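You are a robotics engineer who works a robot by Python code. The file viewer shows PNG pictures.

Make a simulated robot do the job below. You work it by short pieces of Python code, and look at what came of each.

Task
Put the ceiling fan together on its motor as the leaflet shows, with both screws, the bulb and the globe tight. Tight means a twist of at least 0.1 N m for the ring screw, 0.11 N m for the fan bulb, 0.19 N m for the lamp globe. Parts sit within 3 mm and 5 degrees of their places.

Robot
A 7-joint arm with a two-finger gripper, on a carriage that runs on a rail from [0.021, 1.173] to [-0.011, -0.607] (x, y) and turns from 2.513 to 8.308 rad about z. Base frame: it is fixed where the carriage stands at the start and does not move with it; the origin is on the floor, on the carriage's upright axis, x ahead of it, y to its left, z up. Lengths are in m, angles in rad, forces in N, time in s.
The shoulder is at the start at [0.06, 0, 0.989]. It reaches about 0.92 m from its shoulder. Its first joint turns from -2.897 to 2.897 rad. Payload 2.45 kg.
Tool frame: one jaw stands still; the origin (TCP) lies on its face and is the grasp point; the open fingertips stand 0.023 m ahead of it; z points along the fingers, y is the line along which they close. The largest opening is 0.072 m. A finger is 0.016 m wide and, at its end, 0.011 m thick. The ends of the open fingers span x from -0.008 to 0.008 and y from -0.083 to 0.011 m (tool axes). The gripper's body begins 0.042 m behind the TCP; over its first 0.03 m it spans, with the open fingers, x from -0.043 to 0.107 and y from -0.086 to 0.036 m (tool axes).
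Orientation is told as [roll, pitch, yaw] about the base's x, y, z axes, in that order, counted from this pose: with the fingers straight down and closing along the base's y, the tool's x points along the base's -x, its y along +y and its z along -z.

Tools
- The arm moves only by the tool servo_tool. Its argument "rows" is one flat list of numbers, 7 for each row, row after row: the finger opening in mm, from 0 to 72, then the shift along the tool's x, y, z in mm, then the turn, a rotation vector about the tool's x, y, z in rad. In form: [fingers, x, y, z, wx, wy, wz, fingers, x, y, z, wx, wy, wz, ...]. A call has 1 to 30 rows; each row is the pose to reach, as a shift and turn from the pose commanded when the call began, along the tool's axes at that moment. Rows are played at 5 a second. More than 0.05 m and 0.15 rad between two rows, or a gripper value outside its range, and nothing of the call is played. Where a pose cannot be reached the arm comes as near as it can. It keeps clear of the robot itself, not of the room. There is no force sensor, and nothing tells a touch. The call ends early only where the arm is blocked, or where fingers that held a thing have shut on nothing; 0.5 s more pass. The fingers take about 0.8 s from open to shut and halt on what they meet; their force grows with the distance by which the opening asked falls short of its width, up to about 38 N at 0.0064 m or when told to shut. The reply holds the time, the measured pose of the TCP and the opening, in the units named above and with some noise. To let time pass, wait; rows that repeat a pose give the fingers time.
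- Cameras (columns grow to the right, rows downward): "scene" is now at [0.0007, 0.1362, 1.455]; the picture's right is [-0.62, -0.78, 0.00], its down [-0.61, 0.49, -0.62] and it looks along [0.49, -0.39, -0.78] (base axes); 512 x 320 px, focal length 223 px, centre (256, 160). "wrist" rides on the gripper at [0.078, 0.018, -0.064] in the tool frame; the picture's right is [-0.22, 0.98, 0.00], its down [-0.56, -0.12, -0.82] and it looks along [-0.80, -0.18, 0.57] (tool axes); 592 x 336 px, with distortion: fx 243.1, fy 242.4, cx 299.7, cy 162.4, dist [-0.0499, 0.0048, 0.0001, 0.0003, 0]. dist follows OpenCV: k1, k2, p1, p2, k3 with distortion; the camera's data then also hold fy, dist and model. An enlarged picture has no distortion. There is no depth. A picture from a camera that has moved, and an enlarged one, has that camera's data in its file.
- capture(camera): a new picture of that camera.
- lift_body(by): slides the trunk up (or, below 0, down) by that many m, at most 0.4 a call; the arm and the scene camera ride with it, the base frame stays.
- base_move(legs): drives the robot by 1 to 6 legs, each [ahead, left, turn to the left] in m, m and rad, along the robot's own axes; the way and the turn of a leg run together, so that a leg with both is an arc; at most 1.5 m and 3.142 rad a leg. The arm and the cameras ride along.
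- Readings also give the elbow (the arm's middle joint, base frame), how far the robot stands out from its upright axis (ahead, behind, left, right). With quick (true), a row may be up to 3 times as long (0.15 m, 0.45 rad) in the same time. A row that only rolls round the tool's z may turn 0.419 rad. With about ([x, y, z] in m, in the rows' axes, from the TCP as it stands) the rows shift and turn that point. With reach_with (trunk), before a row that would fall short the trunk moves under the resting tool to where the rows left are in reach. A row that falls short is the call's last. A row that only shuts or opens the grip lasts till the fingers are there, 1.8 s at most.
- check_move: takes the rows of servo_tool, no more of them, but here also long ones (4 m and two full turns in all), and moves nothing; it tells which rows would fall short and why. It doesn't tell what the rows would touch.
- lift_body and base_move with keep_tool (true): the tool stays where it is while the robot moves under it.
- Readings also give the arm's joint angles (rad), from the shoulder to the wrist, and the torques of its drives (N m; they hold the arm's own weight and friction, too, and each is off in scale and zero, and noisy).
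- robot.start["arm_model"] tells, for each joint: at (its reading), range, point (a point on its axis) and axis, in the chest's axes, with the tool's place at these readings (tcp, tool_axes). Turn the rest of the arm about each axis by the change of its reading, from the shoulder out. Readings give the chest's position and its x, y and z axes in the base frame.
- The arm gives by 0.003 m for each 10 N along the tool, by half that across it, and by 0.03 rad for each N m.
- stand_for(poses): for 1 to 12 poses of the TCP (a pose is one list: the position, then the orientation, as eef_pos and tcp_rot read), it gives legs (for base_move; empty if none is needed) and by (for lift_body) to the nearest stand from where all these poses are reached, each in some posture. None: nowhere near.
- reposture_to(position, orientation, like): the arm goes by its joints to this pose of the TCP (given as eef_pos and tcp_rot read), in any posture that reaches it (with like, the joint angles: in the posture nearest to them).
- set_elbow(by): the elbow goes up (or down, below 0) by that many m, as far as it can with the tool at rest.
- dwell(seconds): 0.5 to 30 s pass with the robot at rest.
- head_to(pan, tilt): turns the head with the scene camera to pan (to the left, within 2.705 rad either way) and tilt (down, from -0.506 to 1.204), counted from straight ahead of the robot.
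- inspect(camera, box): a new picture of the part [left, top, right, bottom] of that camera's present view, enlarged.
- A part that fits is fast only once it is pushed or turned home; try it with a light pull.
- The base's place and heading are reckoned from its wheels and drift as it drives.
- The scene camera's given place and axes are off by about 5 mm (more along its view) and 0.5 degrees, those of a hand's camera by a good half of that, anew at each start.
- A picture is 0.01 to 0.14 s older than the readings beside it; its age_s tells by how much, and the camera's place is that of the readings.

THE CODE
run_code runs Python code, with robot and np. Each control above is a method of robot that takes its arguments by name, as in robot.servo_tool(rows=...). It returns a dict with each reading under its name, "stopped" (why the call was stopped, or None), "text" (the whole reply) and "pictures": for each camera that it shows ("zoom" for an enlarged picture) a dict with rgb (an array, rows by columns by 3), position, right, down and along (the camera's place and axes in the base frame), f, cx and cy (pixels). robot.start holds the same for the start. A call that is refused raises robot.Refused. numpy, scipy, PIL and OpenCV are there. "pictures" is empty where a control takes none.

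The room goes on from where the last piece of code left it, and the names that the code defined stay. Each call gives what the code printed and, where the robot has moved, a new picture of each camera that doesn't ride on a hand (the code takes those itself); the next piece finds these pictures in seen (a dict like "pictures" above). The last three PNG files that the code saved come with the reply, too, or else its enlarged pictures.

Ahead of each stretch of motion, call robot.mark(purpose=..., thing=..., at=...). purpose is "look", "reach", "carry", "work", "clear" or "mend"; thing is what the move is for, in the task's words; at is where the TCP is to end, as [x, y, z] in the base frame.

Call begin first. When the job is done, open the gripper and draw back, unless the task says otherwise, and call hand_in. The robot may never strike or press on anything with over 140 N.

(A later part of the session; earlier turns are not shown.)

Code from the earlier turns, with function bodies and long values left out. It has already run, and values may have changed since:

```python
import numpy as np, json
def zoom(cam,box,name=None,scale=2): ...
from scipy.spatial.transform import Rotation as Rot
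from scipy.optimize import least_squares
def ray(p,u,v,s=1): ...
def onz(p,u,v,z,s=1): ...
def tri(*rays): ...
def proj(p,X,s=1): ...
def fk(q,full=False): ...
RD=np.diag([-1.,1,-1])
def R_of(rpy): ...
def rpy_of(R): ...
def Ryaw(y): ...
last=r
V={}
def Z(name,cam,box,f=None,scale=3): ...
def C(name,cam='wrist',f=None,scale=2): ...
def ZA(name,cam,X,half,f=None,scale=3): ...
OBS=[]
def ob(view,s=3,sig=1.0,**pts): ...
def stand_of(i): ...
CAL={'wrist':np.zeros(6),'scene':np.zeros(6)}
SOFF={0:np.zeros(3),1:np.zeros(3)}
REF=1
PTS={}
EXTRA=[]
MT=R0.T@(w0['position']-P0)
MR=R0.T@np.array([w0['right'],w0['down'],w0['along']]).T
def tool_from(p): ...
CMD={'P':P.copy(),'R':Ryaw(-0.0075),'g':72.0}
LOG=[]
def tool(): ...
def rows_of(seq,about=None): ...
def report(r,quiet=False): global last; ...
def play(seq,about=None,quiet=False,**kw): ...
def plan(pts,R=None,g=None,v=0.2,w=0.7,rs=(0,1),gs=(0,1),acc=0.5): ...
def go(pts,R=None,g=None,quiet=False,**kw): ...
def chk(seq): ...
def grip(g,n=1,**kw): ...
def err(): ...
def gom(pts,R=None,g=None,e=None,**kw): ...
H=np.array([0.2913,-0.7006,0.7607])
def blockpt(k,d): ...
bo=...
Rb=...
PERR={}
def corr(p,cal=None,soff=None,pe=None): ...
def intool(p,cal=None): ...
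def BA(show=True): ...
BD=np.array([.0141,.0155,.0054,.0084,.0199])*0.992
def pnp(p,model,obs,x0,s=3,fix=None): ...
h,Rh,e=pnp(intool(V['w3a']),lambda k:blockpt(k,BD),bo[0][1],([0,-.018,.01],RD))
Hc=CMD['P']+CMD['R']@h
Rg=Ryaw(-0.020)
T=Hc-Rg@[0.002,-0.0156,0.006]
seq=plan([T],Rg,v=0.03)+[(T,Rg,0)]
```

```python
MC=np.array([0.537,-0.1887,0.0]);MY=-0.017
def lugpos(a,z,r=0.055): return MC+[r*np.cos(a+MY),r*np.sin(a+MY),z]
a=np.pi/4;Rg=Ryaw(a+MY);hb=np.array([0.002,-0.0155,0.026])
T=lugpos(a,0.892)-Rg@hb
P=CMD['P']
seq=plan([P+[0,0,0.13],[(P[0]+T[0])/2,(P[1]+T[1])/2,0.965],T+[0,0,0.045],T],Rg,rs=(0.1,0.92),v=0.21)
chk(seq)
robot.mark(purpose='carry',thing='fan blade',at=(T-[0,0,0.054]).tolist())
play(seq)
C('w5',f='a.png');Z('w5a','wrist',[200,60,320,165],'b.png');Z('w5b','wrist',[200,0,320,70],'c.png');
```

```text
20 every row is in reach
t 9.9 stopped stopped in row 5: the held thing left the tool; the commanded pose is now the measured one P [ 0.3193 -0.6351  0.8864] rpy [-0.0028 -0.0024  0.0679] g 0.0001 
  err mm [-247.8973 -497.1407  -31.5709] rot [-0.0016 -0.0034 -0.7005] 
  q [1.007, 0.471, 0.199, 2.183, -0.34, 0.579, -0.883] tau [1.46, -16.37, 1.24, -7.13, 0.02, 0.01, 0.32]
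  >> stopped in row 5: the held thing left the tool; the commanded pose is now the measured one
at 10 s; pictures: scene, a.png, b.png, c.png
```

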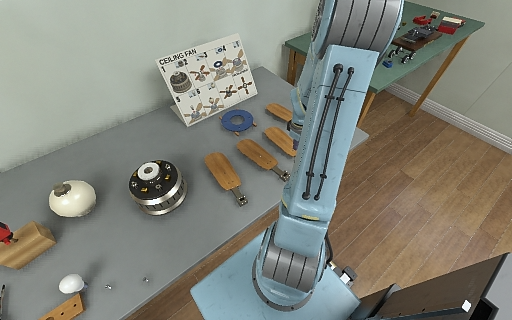

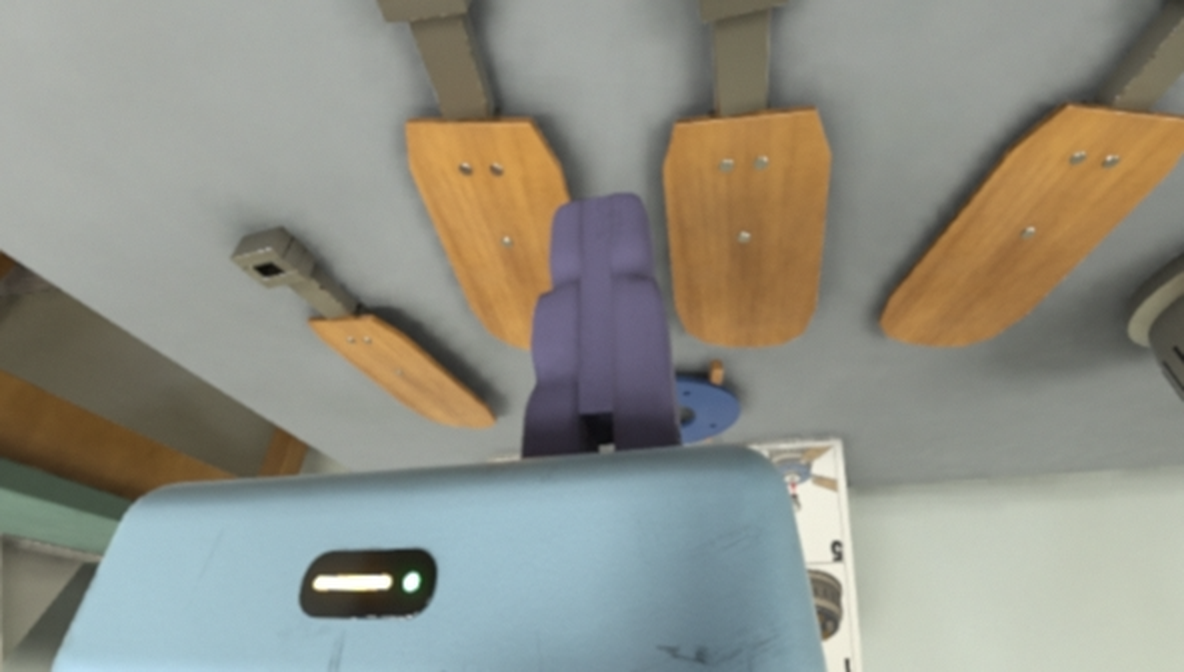

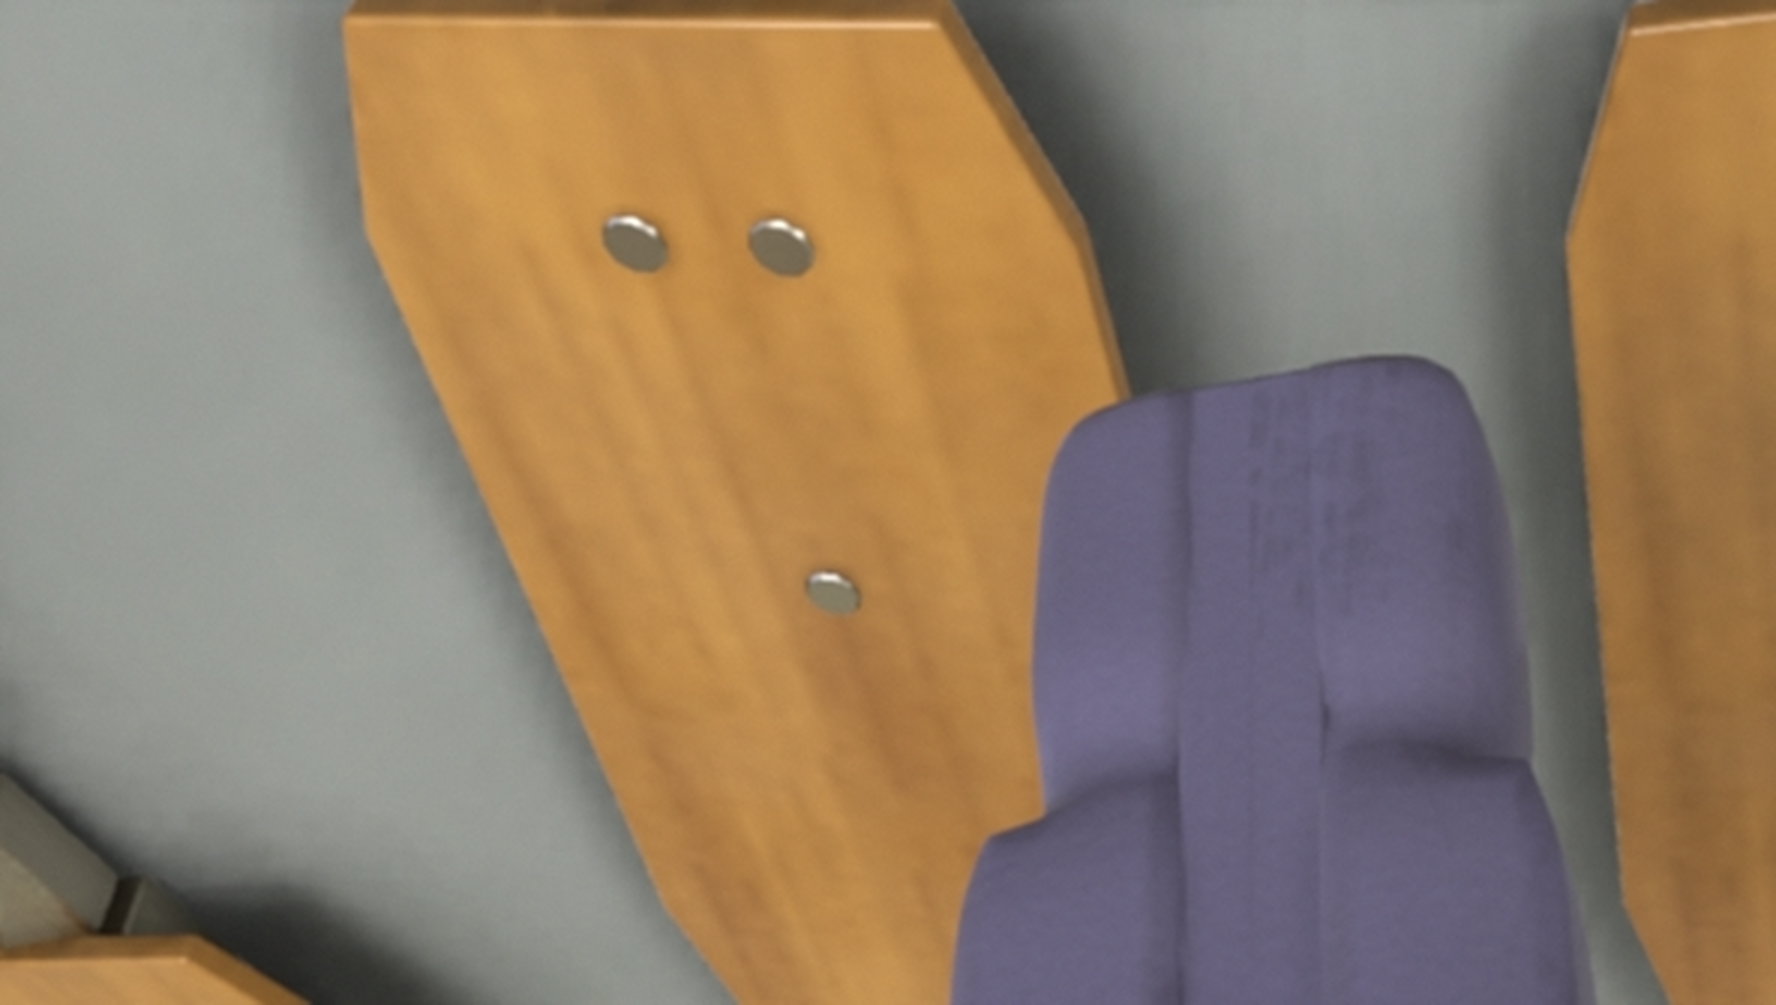

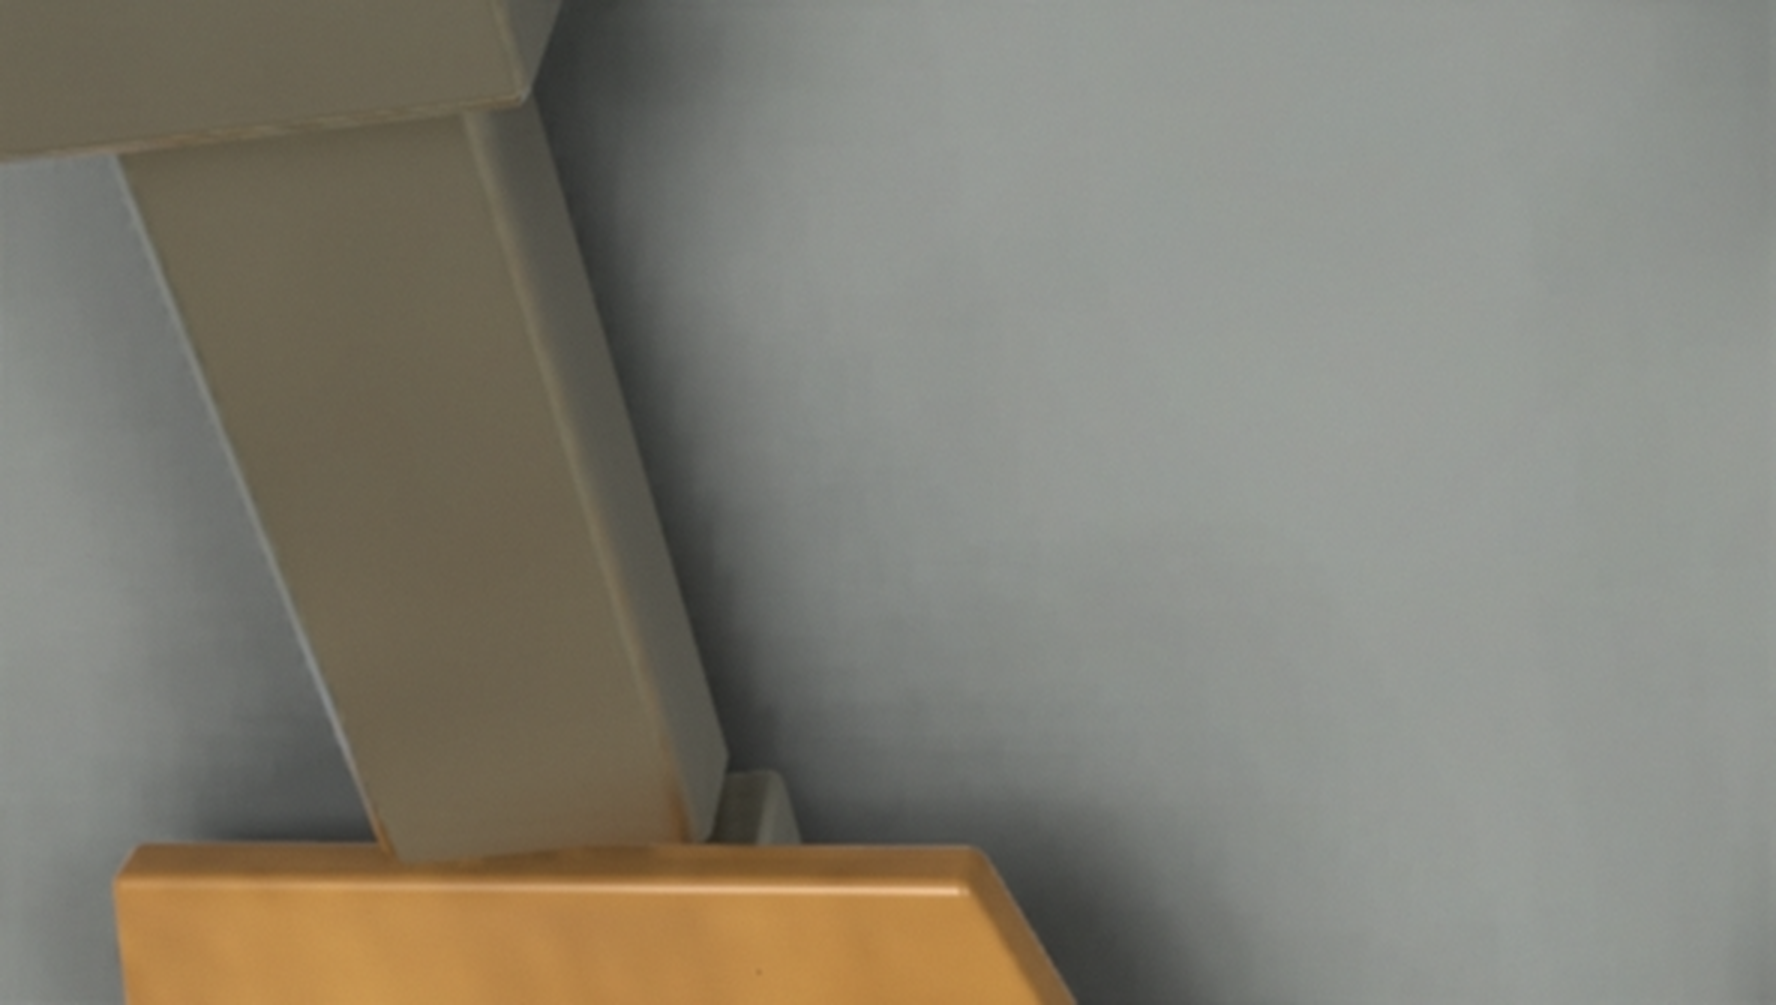

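```python
print(last['text'])
ob('w5',s=2,sig=1,b2r=(727,164.5),b2l=(761.5,162),b2t=(744,237),b1r=(1078,157.5),b1l=(1110.5,161),b1t=(1029,232.5),b4h=(268,269.5),b4r=(352,339),b4l=(368,339.5),h1=(704,391),h4=(713,425.5))
BA(False)
p=corr(V['w5a'])
for k,uv in dict(b3r=(635,243),b3l=(781,247),b3t=(833,592)).items(): print(k,onz(p,*uv,PTS[k][2],3),PTS[k])
p=corr(V['w5c'])
print('block corner',onz(p,524,104,0.76,3))
for z in (0.750,0.752,0.754): print(z,onz(p,388,860,z,3),onz(p,700,843,z,3),onz(p,117,155,z,3),onz(p,472,115,z,3))
print('arm bottom',onz(p,727,752,0.74,3),onz(p,535,100,0.74,3),'plate',onz(p,772,770,0.752,3),'wood',onz(p,968,890,0.76,3),onz(p,115,880,0.751,3))
p=corr(V['w5'])
for uv in [(663,165),(831,150),(675,305),(818,305),(750,348)]: print(onz(p,*uv,0.755,2))
```

```text
time: 9.9
eef_pos: [0.319, -0.6357, 0.8861]
tcp_rot: [-0.002, 0.001, 0.068]
grip_width: 0.0001
joint angles: [1.007, 0.471, 0.199, 2.183, -0.34, 0.579, -0.883]
joint torques: [1.46, -16.37, 1.24, -7.13, 0.02, 0.01, 0.32]
elbow: [0.1758, -0.5141, 1.3305]
joints allow a turn about the tool's z of: [6.283, -2.793]
trunk travel left (down, up): [-0.472, 0.118]
robot x, y, heading: [-0.0037, -0.3354, -0.011]
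stands out: [0.392, 0.228, 1.715, 0.487]
chest position: [-0.006, -0.3318, 0.9887]
chest axes: [[1.0, -0.0077, -0.0002], [0.0077, 1.0, 0.0003], [0.0002, -0.0003, 1.0]]
head pan, tilt: [-0.672, 0.901]
stopped in row 5: the held thing left the tool; the commanded pose is now the measured one
wrist [-0.5516  0.2705 -1.1868  0.5959  5.9935  2.1504] sd [0.5839 0.5474 1.3072 2.1671 2.93   2.5077]
scene [-1.4403 -0.552  -2.2054  6.2837 -2.7312  1.0122] sd [2.4181 2.0354 2.5824 2.4206 2.9032 3.2392]
{1: array([0., 0., 0.]), 0: array([-0.0007, -0.0011,  0.002 ])} rms 1.31255558304277
  big w5 h1 [-21.142    2.3237]
b3r [ 0.376  -0.7096  0.755 ] [ 0.3769 -0.7096  0.755 ]
b3l [ 0.3766 -0.6939  0.758 ] [ 0.3769 -0.6937  0.758 ]
b3t [ 0.4263 -0.7041  0.7565] [ 0.4264 -0.7025  0.7565]
Traceback (most recent call last):
  File "code26", line 6, in <module>
    p=corr(V['w5c'])
           ~^^^^^^^
KeyError: 'w5c'
at 10 s; pictures: none, as the robot has not moved
```

```python
OBS[:]=[o for o in OBS if not(o[0]=='w5' and o[1]=='h1')]
BA(False)
p=corr(V['w5a'])
for k,uv in dict(b3r=(635,243),b3l=(781,247),b3t=(833,592)).items(): print(k,onz(p,*uv,PTS[k][2],3),PTS[k])
p=corr(V['w5b'])
print('block corner',onz(p,524,104,0.76,3))
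for z in (0.750,0.752,0.754): print(z,onz(p,388,860,z,3),onz(p,700,843,z,3),onz(p,117,155,z,3),onz(p,472,115,z,3))
print('arm bottom',onz(p,727,752,0.74,3),onz(p,535,100,0.74,3),'plate',onz(p,772,770,0.74,3),'wood',onz(p,968,890,0.761,3),onz(p,115,880,0.751,3))
p=corr(V['w5'])
for uv,z in [((663,165),.749),((831,150),.762),((675,305),.749),((818,305),.762),((750,348),.755)]: print(onz(p,*uv,z,2))
def resync():
    r=last;Pm,Rm=tool()
    CMD['P']=(np.array(r['eef_pos'])+Pm)/2;CMD['R']=Rot.from_matrix([R_of(r['tcp_rot']),Rm]).mean().as_matrix()
resync();print(CMD['P'],rpy_of(CMD['R']),PERR[('wrist',5)])
Pk,Rk=fk(np.array(last['joint angles']));print(Rb@Pk+[-0.006,-0.3316,0.989],rpy_of(Rb@Rk))
```

```text
wrist [-0.5692  0.2845 -1.1881  0.7258  6.1432  2.0465] sd [0.5839 0.547  1.3067 2.1683 2.9351 2.5069]
scene [-1.026  -0.3865 -2.0364  6.4756 -3.1492  0.9504] sd [2.4132 2.0317 2.5823 2.4198 2.9042 3.2381]
{1: array([0., 0., 0.]), 0: array([-0.0008, -0.0011,  0.0019])} rms 0.49088457585330414
b3r [ 0.3761 -0.7095  0.755 ] [ 0.3769 -0.7097  0.755 ]
b3l [ 0.3766 -0.6938  0.758 ] [ 0.3769 -0.6937  0.758 ]
b3t [ 0.4262 -0.7039  0.7565] [ 0.4264 -0.7025  0.7565]
block corner [ 0.3067 -0.6823  0.76  ]
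0.75 [ 0.3522 -0.7111  0.75  ] [ 0.3541 -0.6902  0.75  ] [ 0.3094 -0.7087  0.75  ] [ 0.3104 -0.6884  0.75  ]
0.752 [ 0.351  -0.7103  0.752 ] [ 0.3529 -0.6895  0.752 ] [ 0.3087 -0.7079  0.752 ] [ 0.3097 -0.6877  0.752 ]
0.754 [ 0.3499 -0.7094  0.754 ] [ 0.3518 -0.6889  0.754 ] [ 0.308  -0.7071  0.754 ] [ 0.309  -0.6871  0.754 ]
arm bottom [ 0.3537 -0.6895  0.74  ] [ 0.3137 -0.6876  0.74  ] plate [ 0.3554 -0.6869  0.74  ] wood [ 0.3534 -0.6708  0.761 ] [ 0.3503 -0.7293  0.751 ]
[ 0.3918 -0.6149  0.749 ]
[ 0.3842 -0.5396  0.762 ]
[ 0.5079 -0.6117  0.749 ]
[ 0.5043 -0.5206  0.762 ]
[ 0.5626 -0.5568  0.755 ]
[ 0.3192 -0.6354  0.8863] [-0.0024 -0.0007  0.068 ] [-0.0002  0.0004 -0.0005 -0.0005  0.0014 -0.0008]
[ 0.3191 -0.637   0.8863] [-0.0041 -0.0009  0.0671]
at 10 s; pictures: none, as the robot has not moved
```

```python
def play(seq,about=None,quiet=False,**kw):
    for i in range(0,len(seq),30):
        s=seq[i:i+30]
        if about is not None: kw['about']=[float(x) for x in about]
        r=robot.servo_tool(rows=rows_of(s,about),**kw)
        CMD.update(P=np.array(s[-1][0],float),R=s[-1][1].copy(),g=s[-1][2])
        report(r,quiet or i+30<len(seq))
        if r['stopped']: resync();break
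    return r
Rg=Ryaw(-0.045);H=np.array([0.292,-0.6972,0.760])
T=H-Rg@[0.045,-0.0125,0.006]
robot.mark(purpose='mend',thing='fan blade',at=T.tolist())
go([T+[0,0,0.085],T+[0,0,0.035],T],Rg,32,v=0.13,rs=(0,0.6))
C('w6',f='a.png');Z('w6a','wrist',[170,0,350,105],'b.png');Z('w6b','wrist',[215,90,375,200],'c.png');
```

```text
t 12.0 stopped None P [ 0.3375 -0.6874  0.7773] rpy [-0.0028 -0.0028 -0.0397] g 0.0325 
  err mm [ 0.0296 -0.6163 11.2587] rot [-0.0029 -0.0027  0.0053] 
  q [0.97, 0.785, 0.101, 2.021, -0.318, 0.398, -0.761] tau [1.19, -7.71, 0.46, -3.52, -0.03, -0.8, 0.34]
at 12 s; pictures: scene, a.png, b.png, c.png
```

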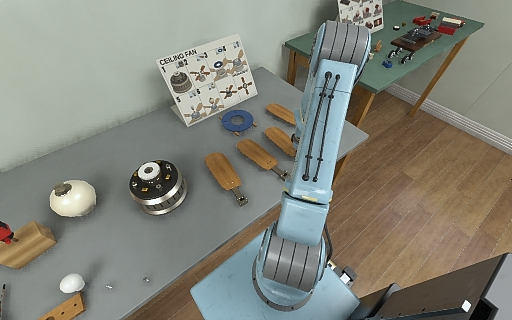

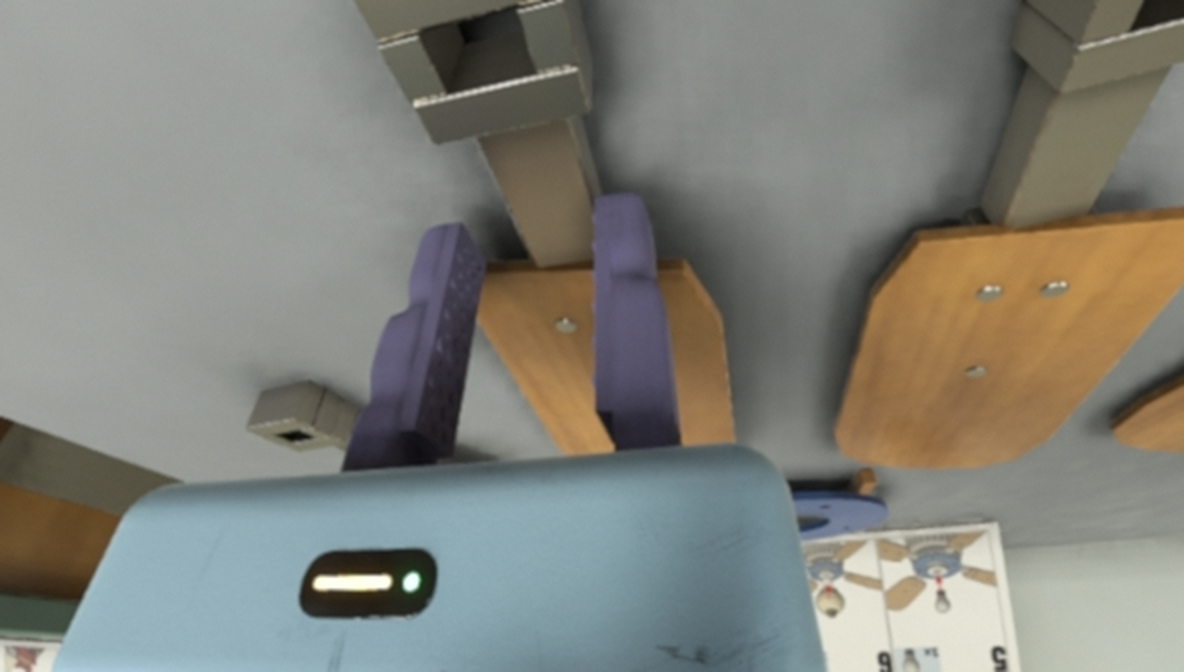

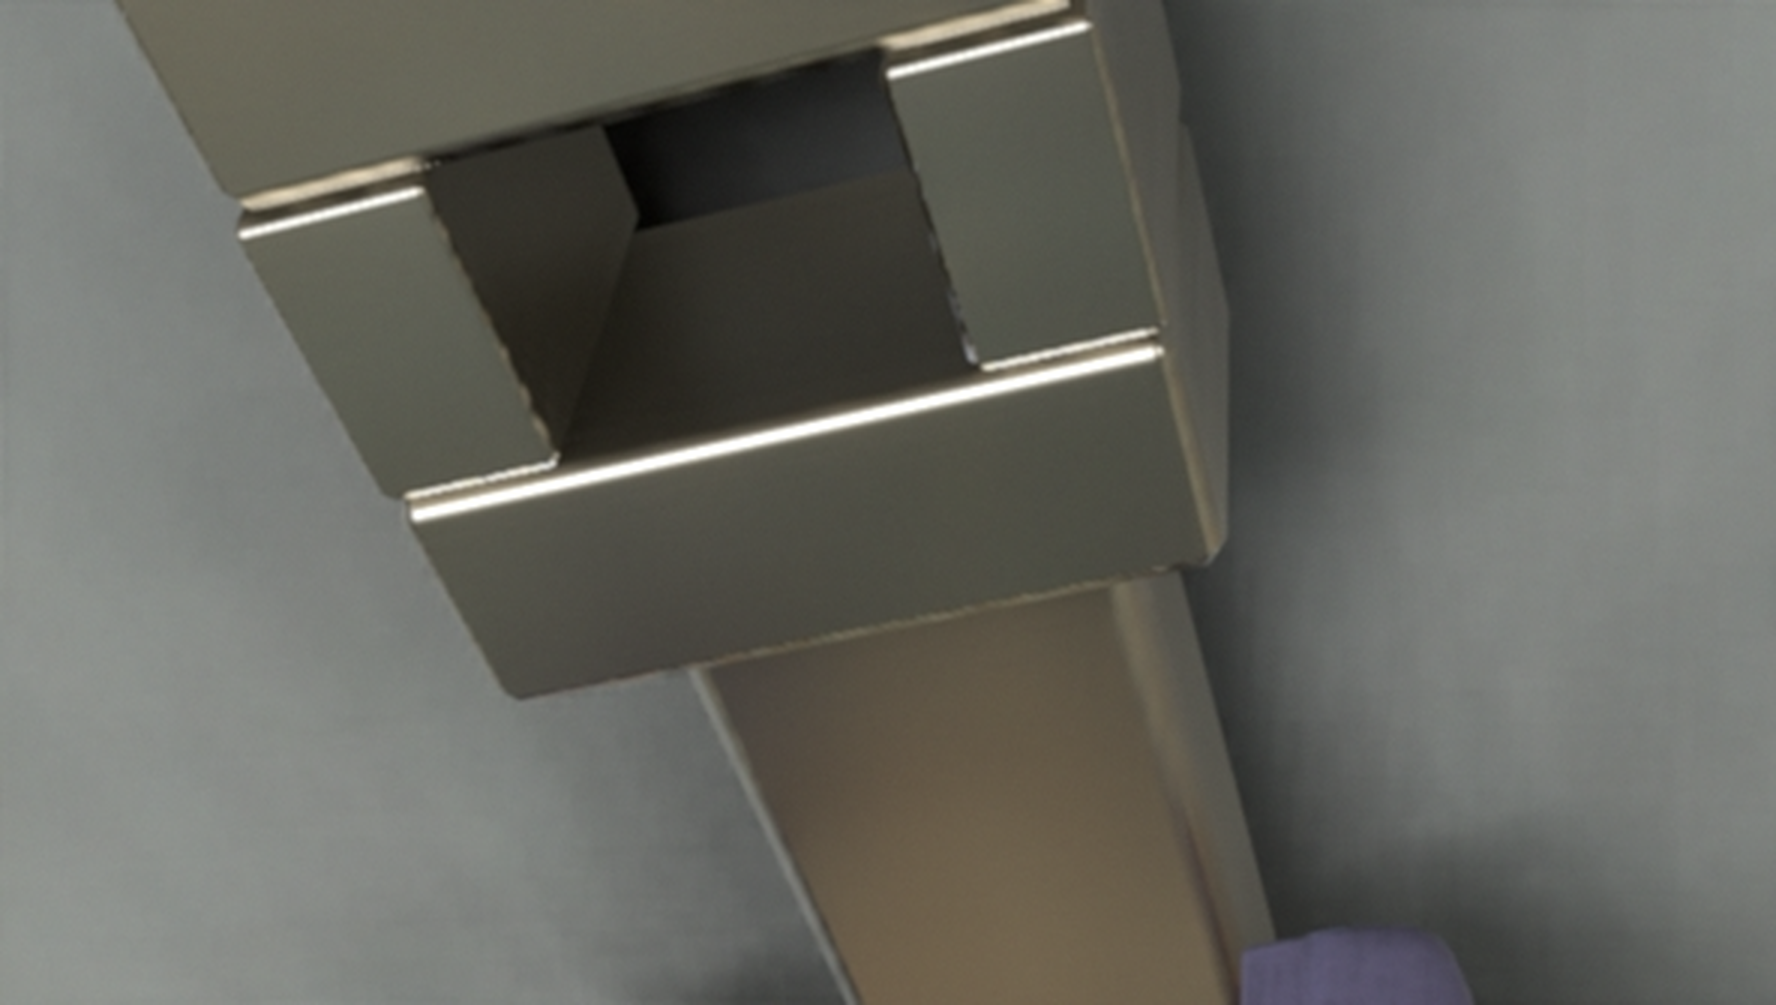

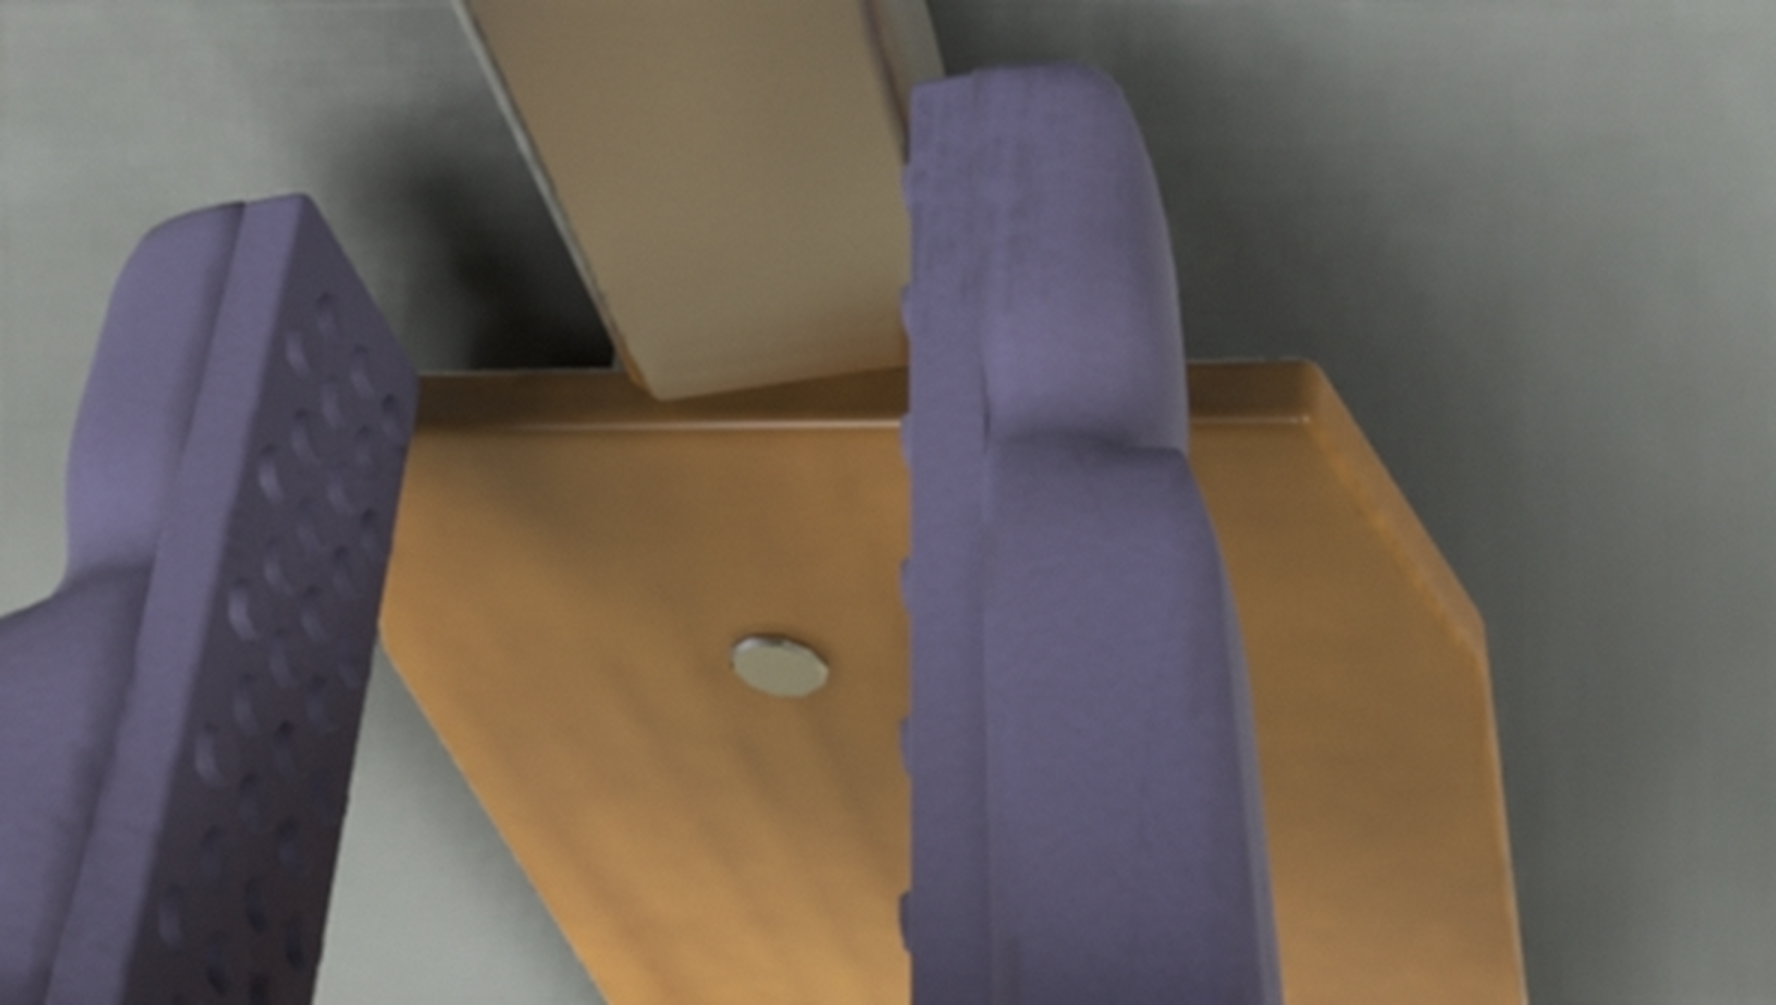

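```python
o6={'gw':(233,212),'gG':(420,170),'gH':(884,55),'gW':(1085,8),'hw':(400,503),'hG':(560,467),'hH':(977,375),'hW':(1167,337),'Lw':(513,702),'LW':(1213,565),'hGb':(640,230)}
p=intool(V['w6a'])
h,Rh,e=pnp(p,lambda k:blockpt(k,BD),o6,([.045,-.012,.016],RD));print(h,rpy_of(Rh),e)
for dz in (0.006,0.007,0.008):
    print(dz,onz(p,690,668,h[2]+dz,3),onz(p,1132,580,h[2]+dz,3),onz(p,848,1000,h[2]+dz,3),onz(p,1235,980,h[2]+dz,3))
ZA('s6a','scene',[0.32,0.013,0.75],0.07,'a.png');
```

```text
[ 0.0459 -0.0108  0.0173] [ 0.0027 -0.0161  0.0114] 4.164361795358796
0.006 [ 0.0281 -0.0206  0.0233] [ 0.0279 -0.0003  0.0233] [ 0.0085 -0.0208  0.0233] [ 0.0054 -0.0009  0.0233]
0.007 [ 0.0275 -0.0211  0.0243] [ 0.0273 -0.0005  0.0243] [ 0.0077 -0.0212  0.0243] [ 0.0045 -0.0011  0.0243]
0.008 [ 0.0269 -0.0215  0.0253] [ 0.0267 -0.0007  0.0253] [ 0.0069 -0.0216  0.0253] [ 0.0037 -0.0013  0.0253]
at 12 s; pictures: a.png
```

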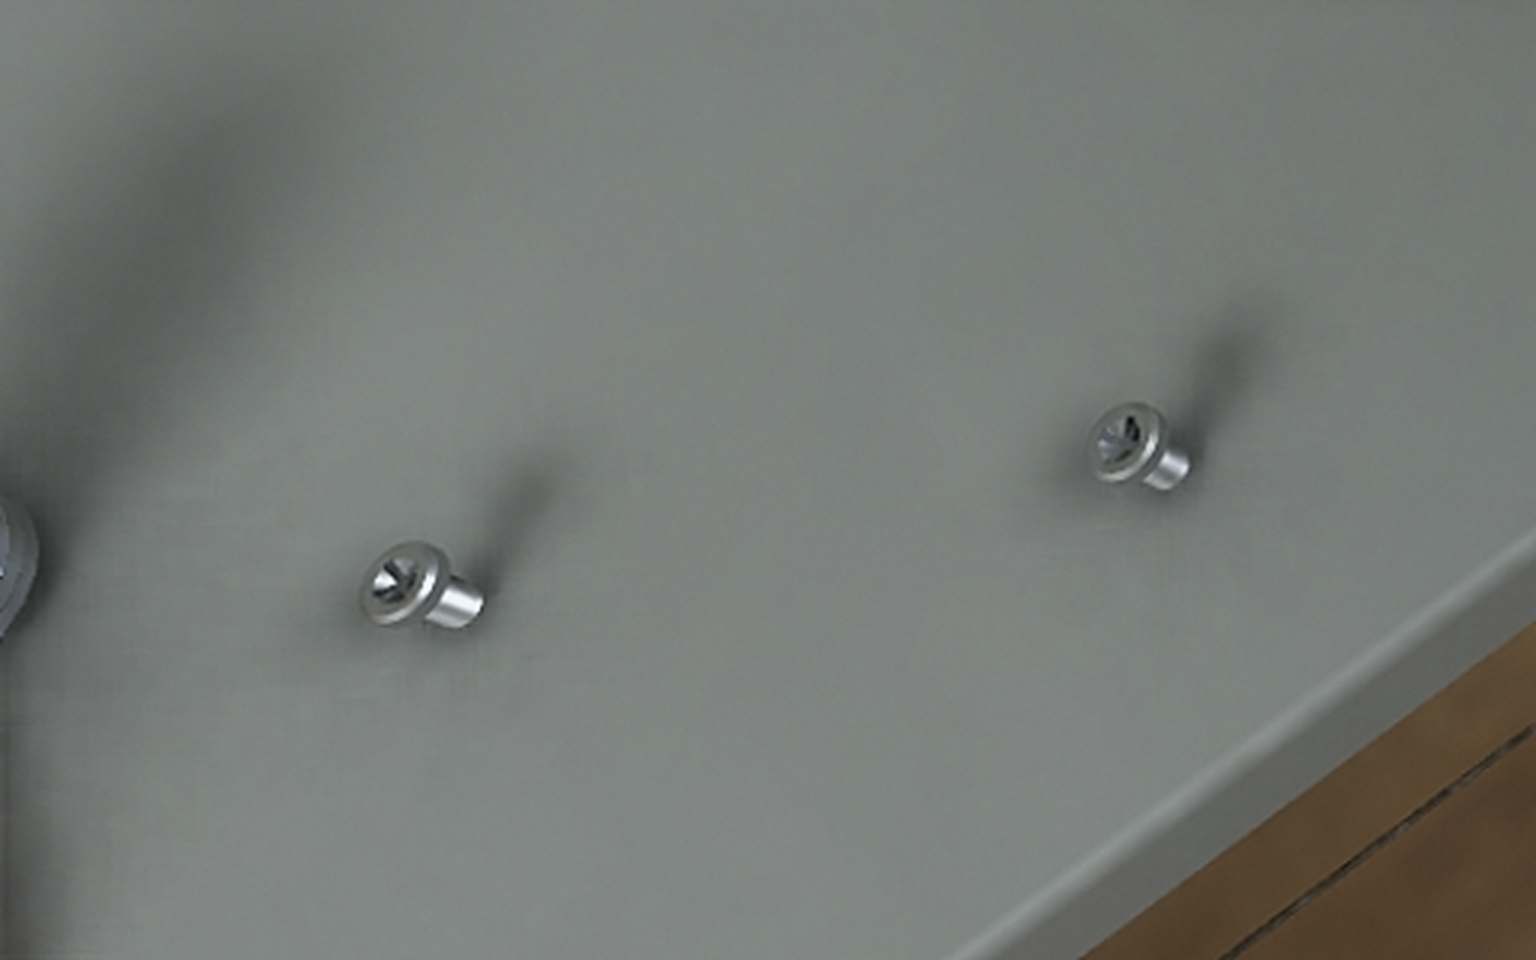

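```python
T=CMD['P'].copy();Rg=CMD['R'].copy();dy=Rg@[0,0.0033,0]
Rg=Rot.from_rotvec([0.002,0.002,-0.006]).as_matrix()@Rg
seq=[(T+[0,0,0.007],Rg,32),(T+[0,0,0.013],Rg,32),(T+dy*0.6+[0,0,0.014],Rg,32),(T+dy+[0,0,0.014],Rg,32),(T+dy+[0,0,0.011],Rg,32),(T+dy+[0,0,0.005],Rg,32),(T+dy,Rg,32)]
play(seq)
Z('w7a','wrist',[140,0,350,120],'b.png');
```

```text
t 13.7 stopped None P [ 0.3363 -0.684   0.7672] rpy [-0.0018 -0.0012 -0.0485] g 0.0325 
  err mm [-1.3929 -0.5247  1.2179] rot [-0.0038 -0.0032  0.0025] 
  q [0.958, 0.799, 0.093, 2.037, -0.307, 0.363, -0.738] tau [0.91, -20.85, 0.8, -5.29, 0.15, -0.17, 0.36]
at 14 s; pictures: scene, b.png
```

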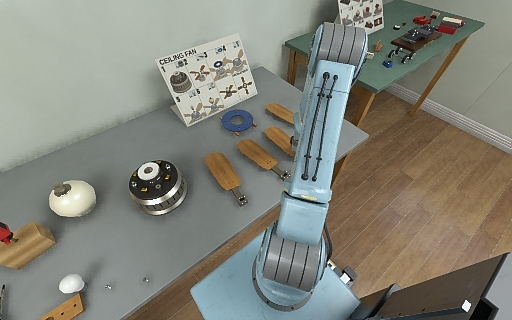

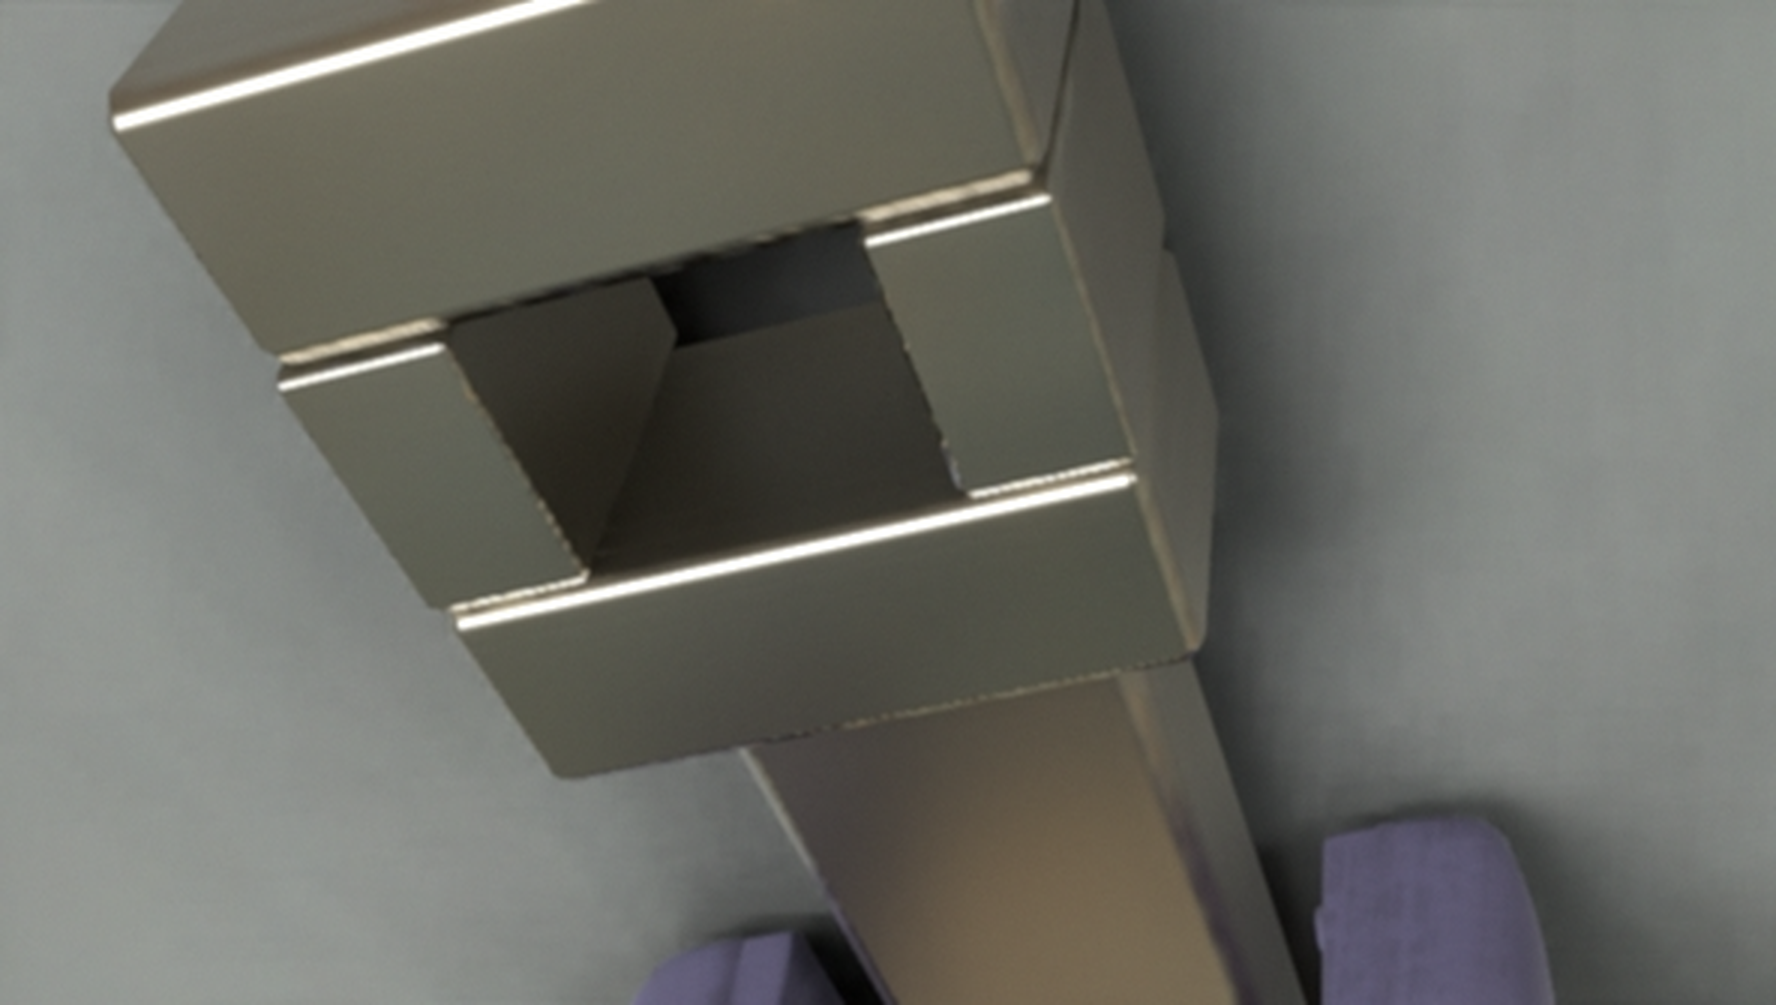

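```python
o7={'lw':(102,114),'gw':(273,365),'gG':(440,328),'gH':(860,226),'gW':(1047,185),'hw':(447,613),'hG':(592,582),'hH':(968,501),'hW':(1139,467),'Lw':(562,782),'LW':(1200,654),'hGb':(680,346)}
h,Rh,e=pnp(intool(V['w7a']),lambda k:blockpt(k,BD),o7,([.045,-.012,.016],RD));print(h,rpy_of(Rh),e)
d=np.array([0,h[1]+0.0110,np.clip(h[2]-0.0055,0,0.001)]);print(d)
T=CMD['P']+CMD['R']@d;Rg=CMD['R']
play(plan([T],v=0.03)+[(T,Rg,0)])
Z('w8a','wrist',[140,0,350,120],'a.png')
robot.mark(purpose='carry',thing='fan blade',at=(lugpos(np.pi/4,0.864,0.1)).tolist())
go(T+[0,0,0.025],v=0.05)
Z('w9a','wrist',[140,0,350,120],'b.png');C('w9',f='c.png');
```

```text
[ 0.0456 -0.0154  0.0072] [-0.0025 -0.0119  0.0014] 3.9088849592687294
[ 0.     -0.0044  0.001 ]
t 15.1 stopped None P [ 0.3364 -0.6863  0.7656] rpy [ 0.0011  0.0022 -0.0495] g 0.0213 
  err mm [-0.9951  1.6276  0.6083] rot [-0.0008  0.0001  0.0015] 
  q [0.962, 0.808, 0.091, 2.021, -0.312, 0.377, -0.744] tau [1.08, -21.23, 1.28, -5.9, 0.03, 0.01, 0.27]
t 16.4 stopped None P [ 0.3371 -0.6866  0.7912] rpy [ 0.0017  0.0045 -0.0503] g 0.0213 
  err mm [-0.3582  1.3088  1.2165] rot [-0.0001  0.0024  0.0007] 
  q [0.972, 0.756, 0.106, 2.023, -0.319, 0.438, -0.77] tau [1.45, -21.45, 1.31, -6.48, 0.05, -0.07, 0.27]
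at 16 s; pictures: scene, a.png, b.png, c.png
```

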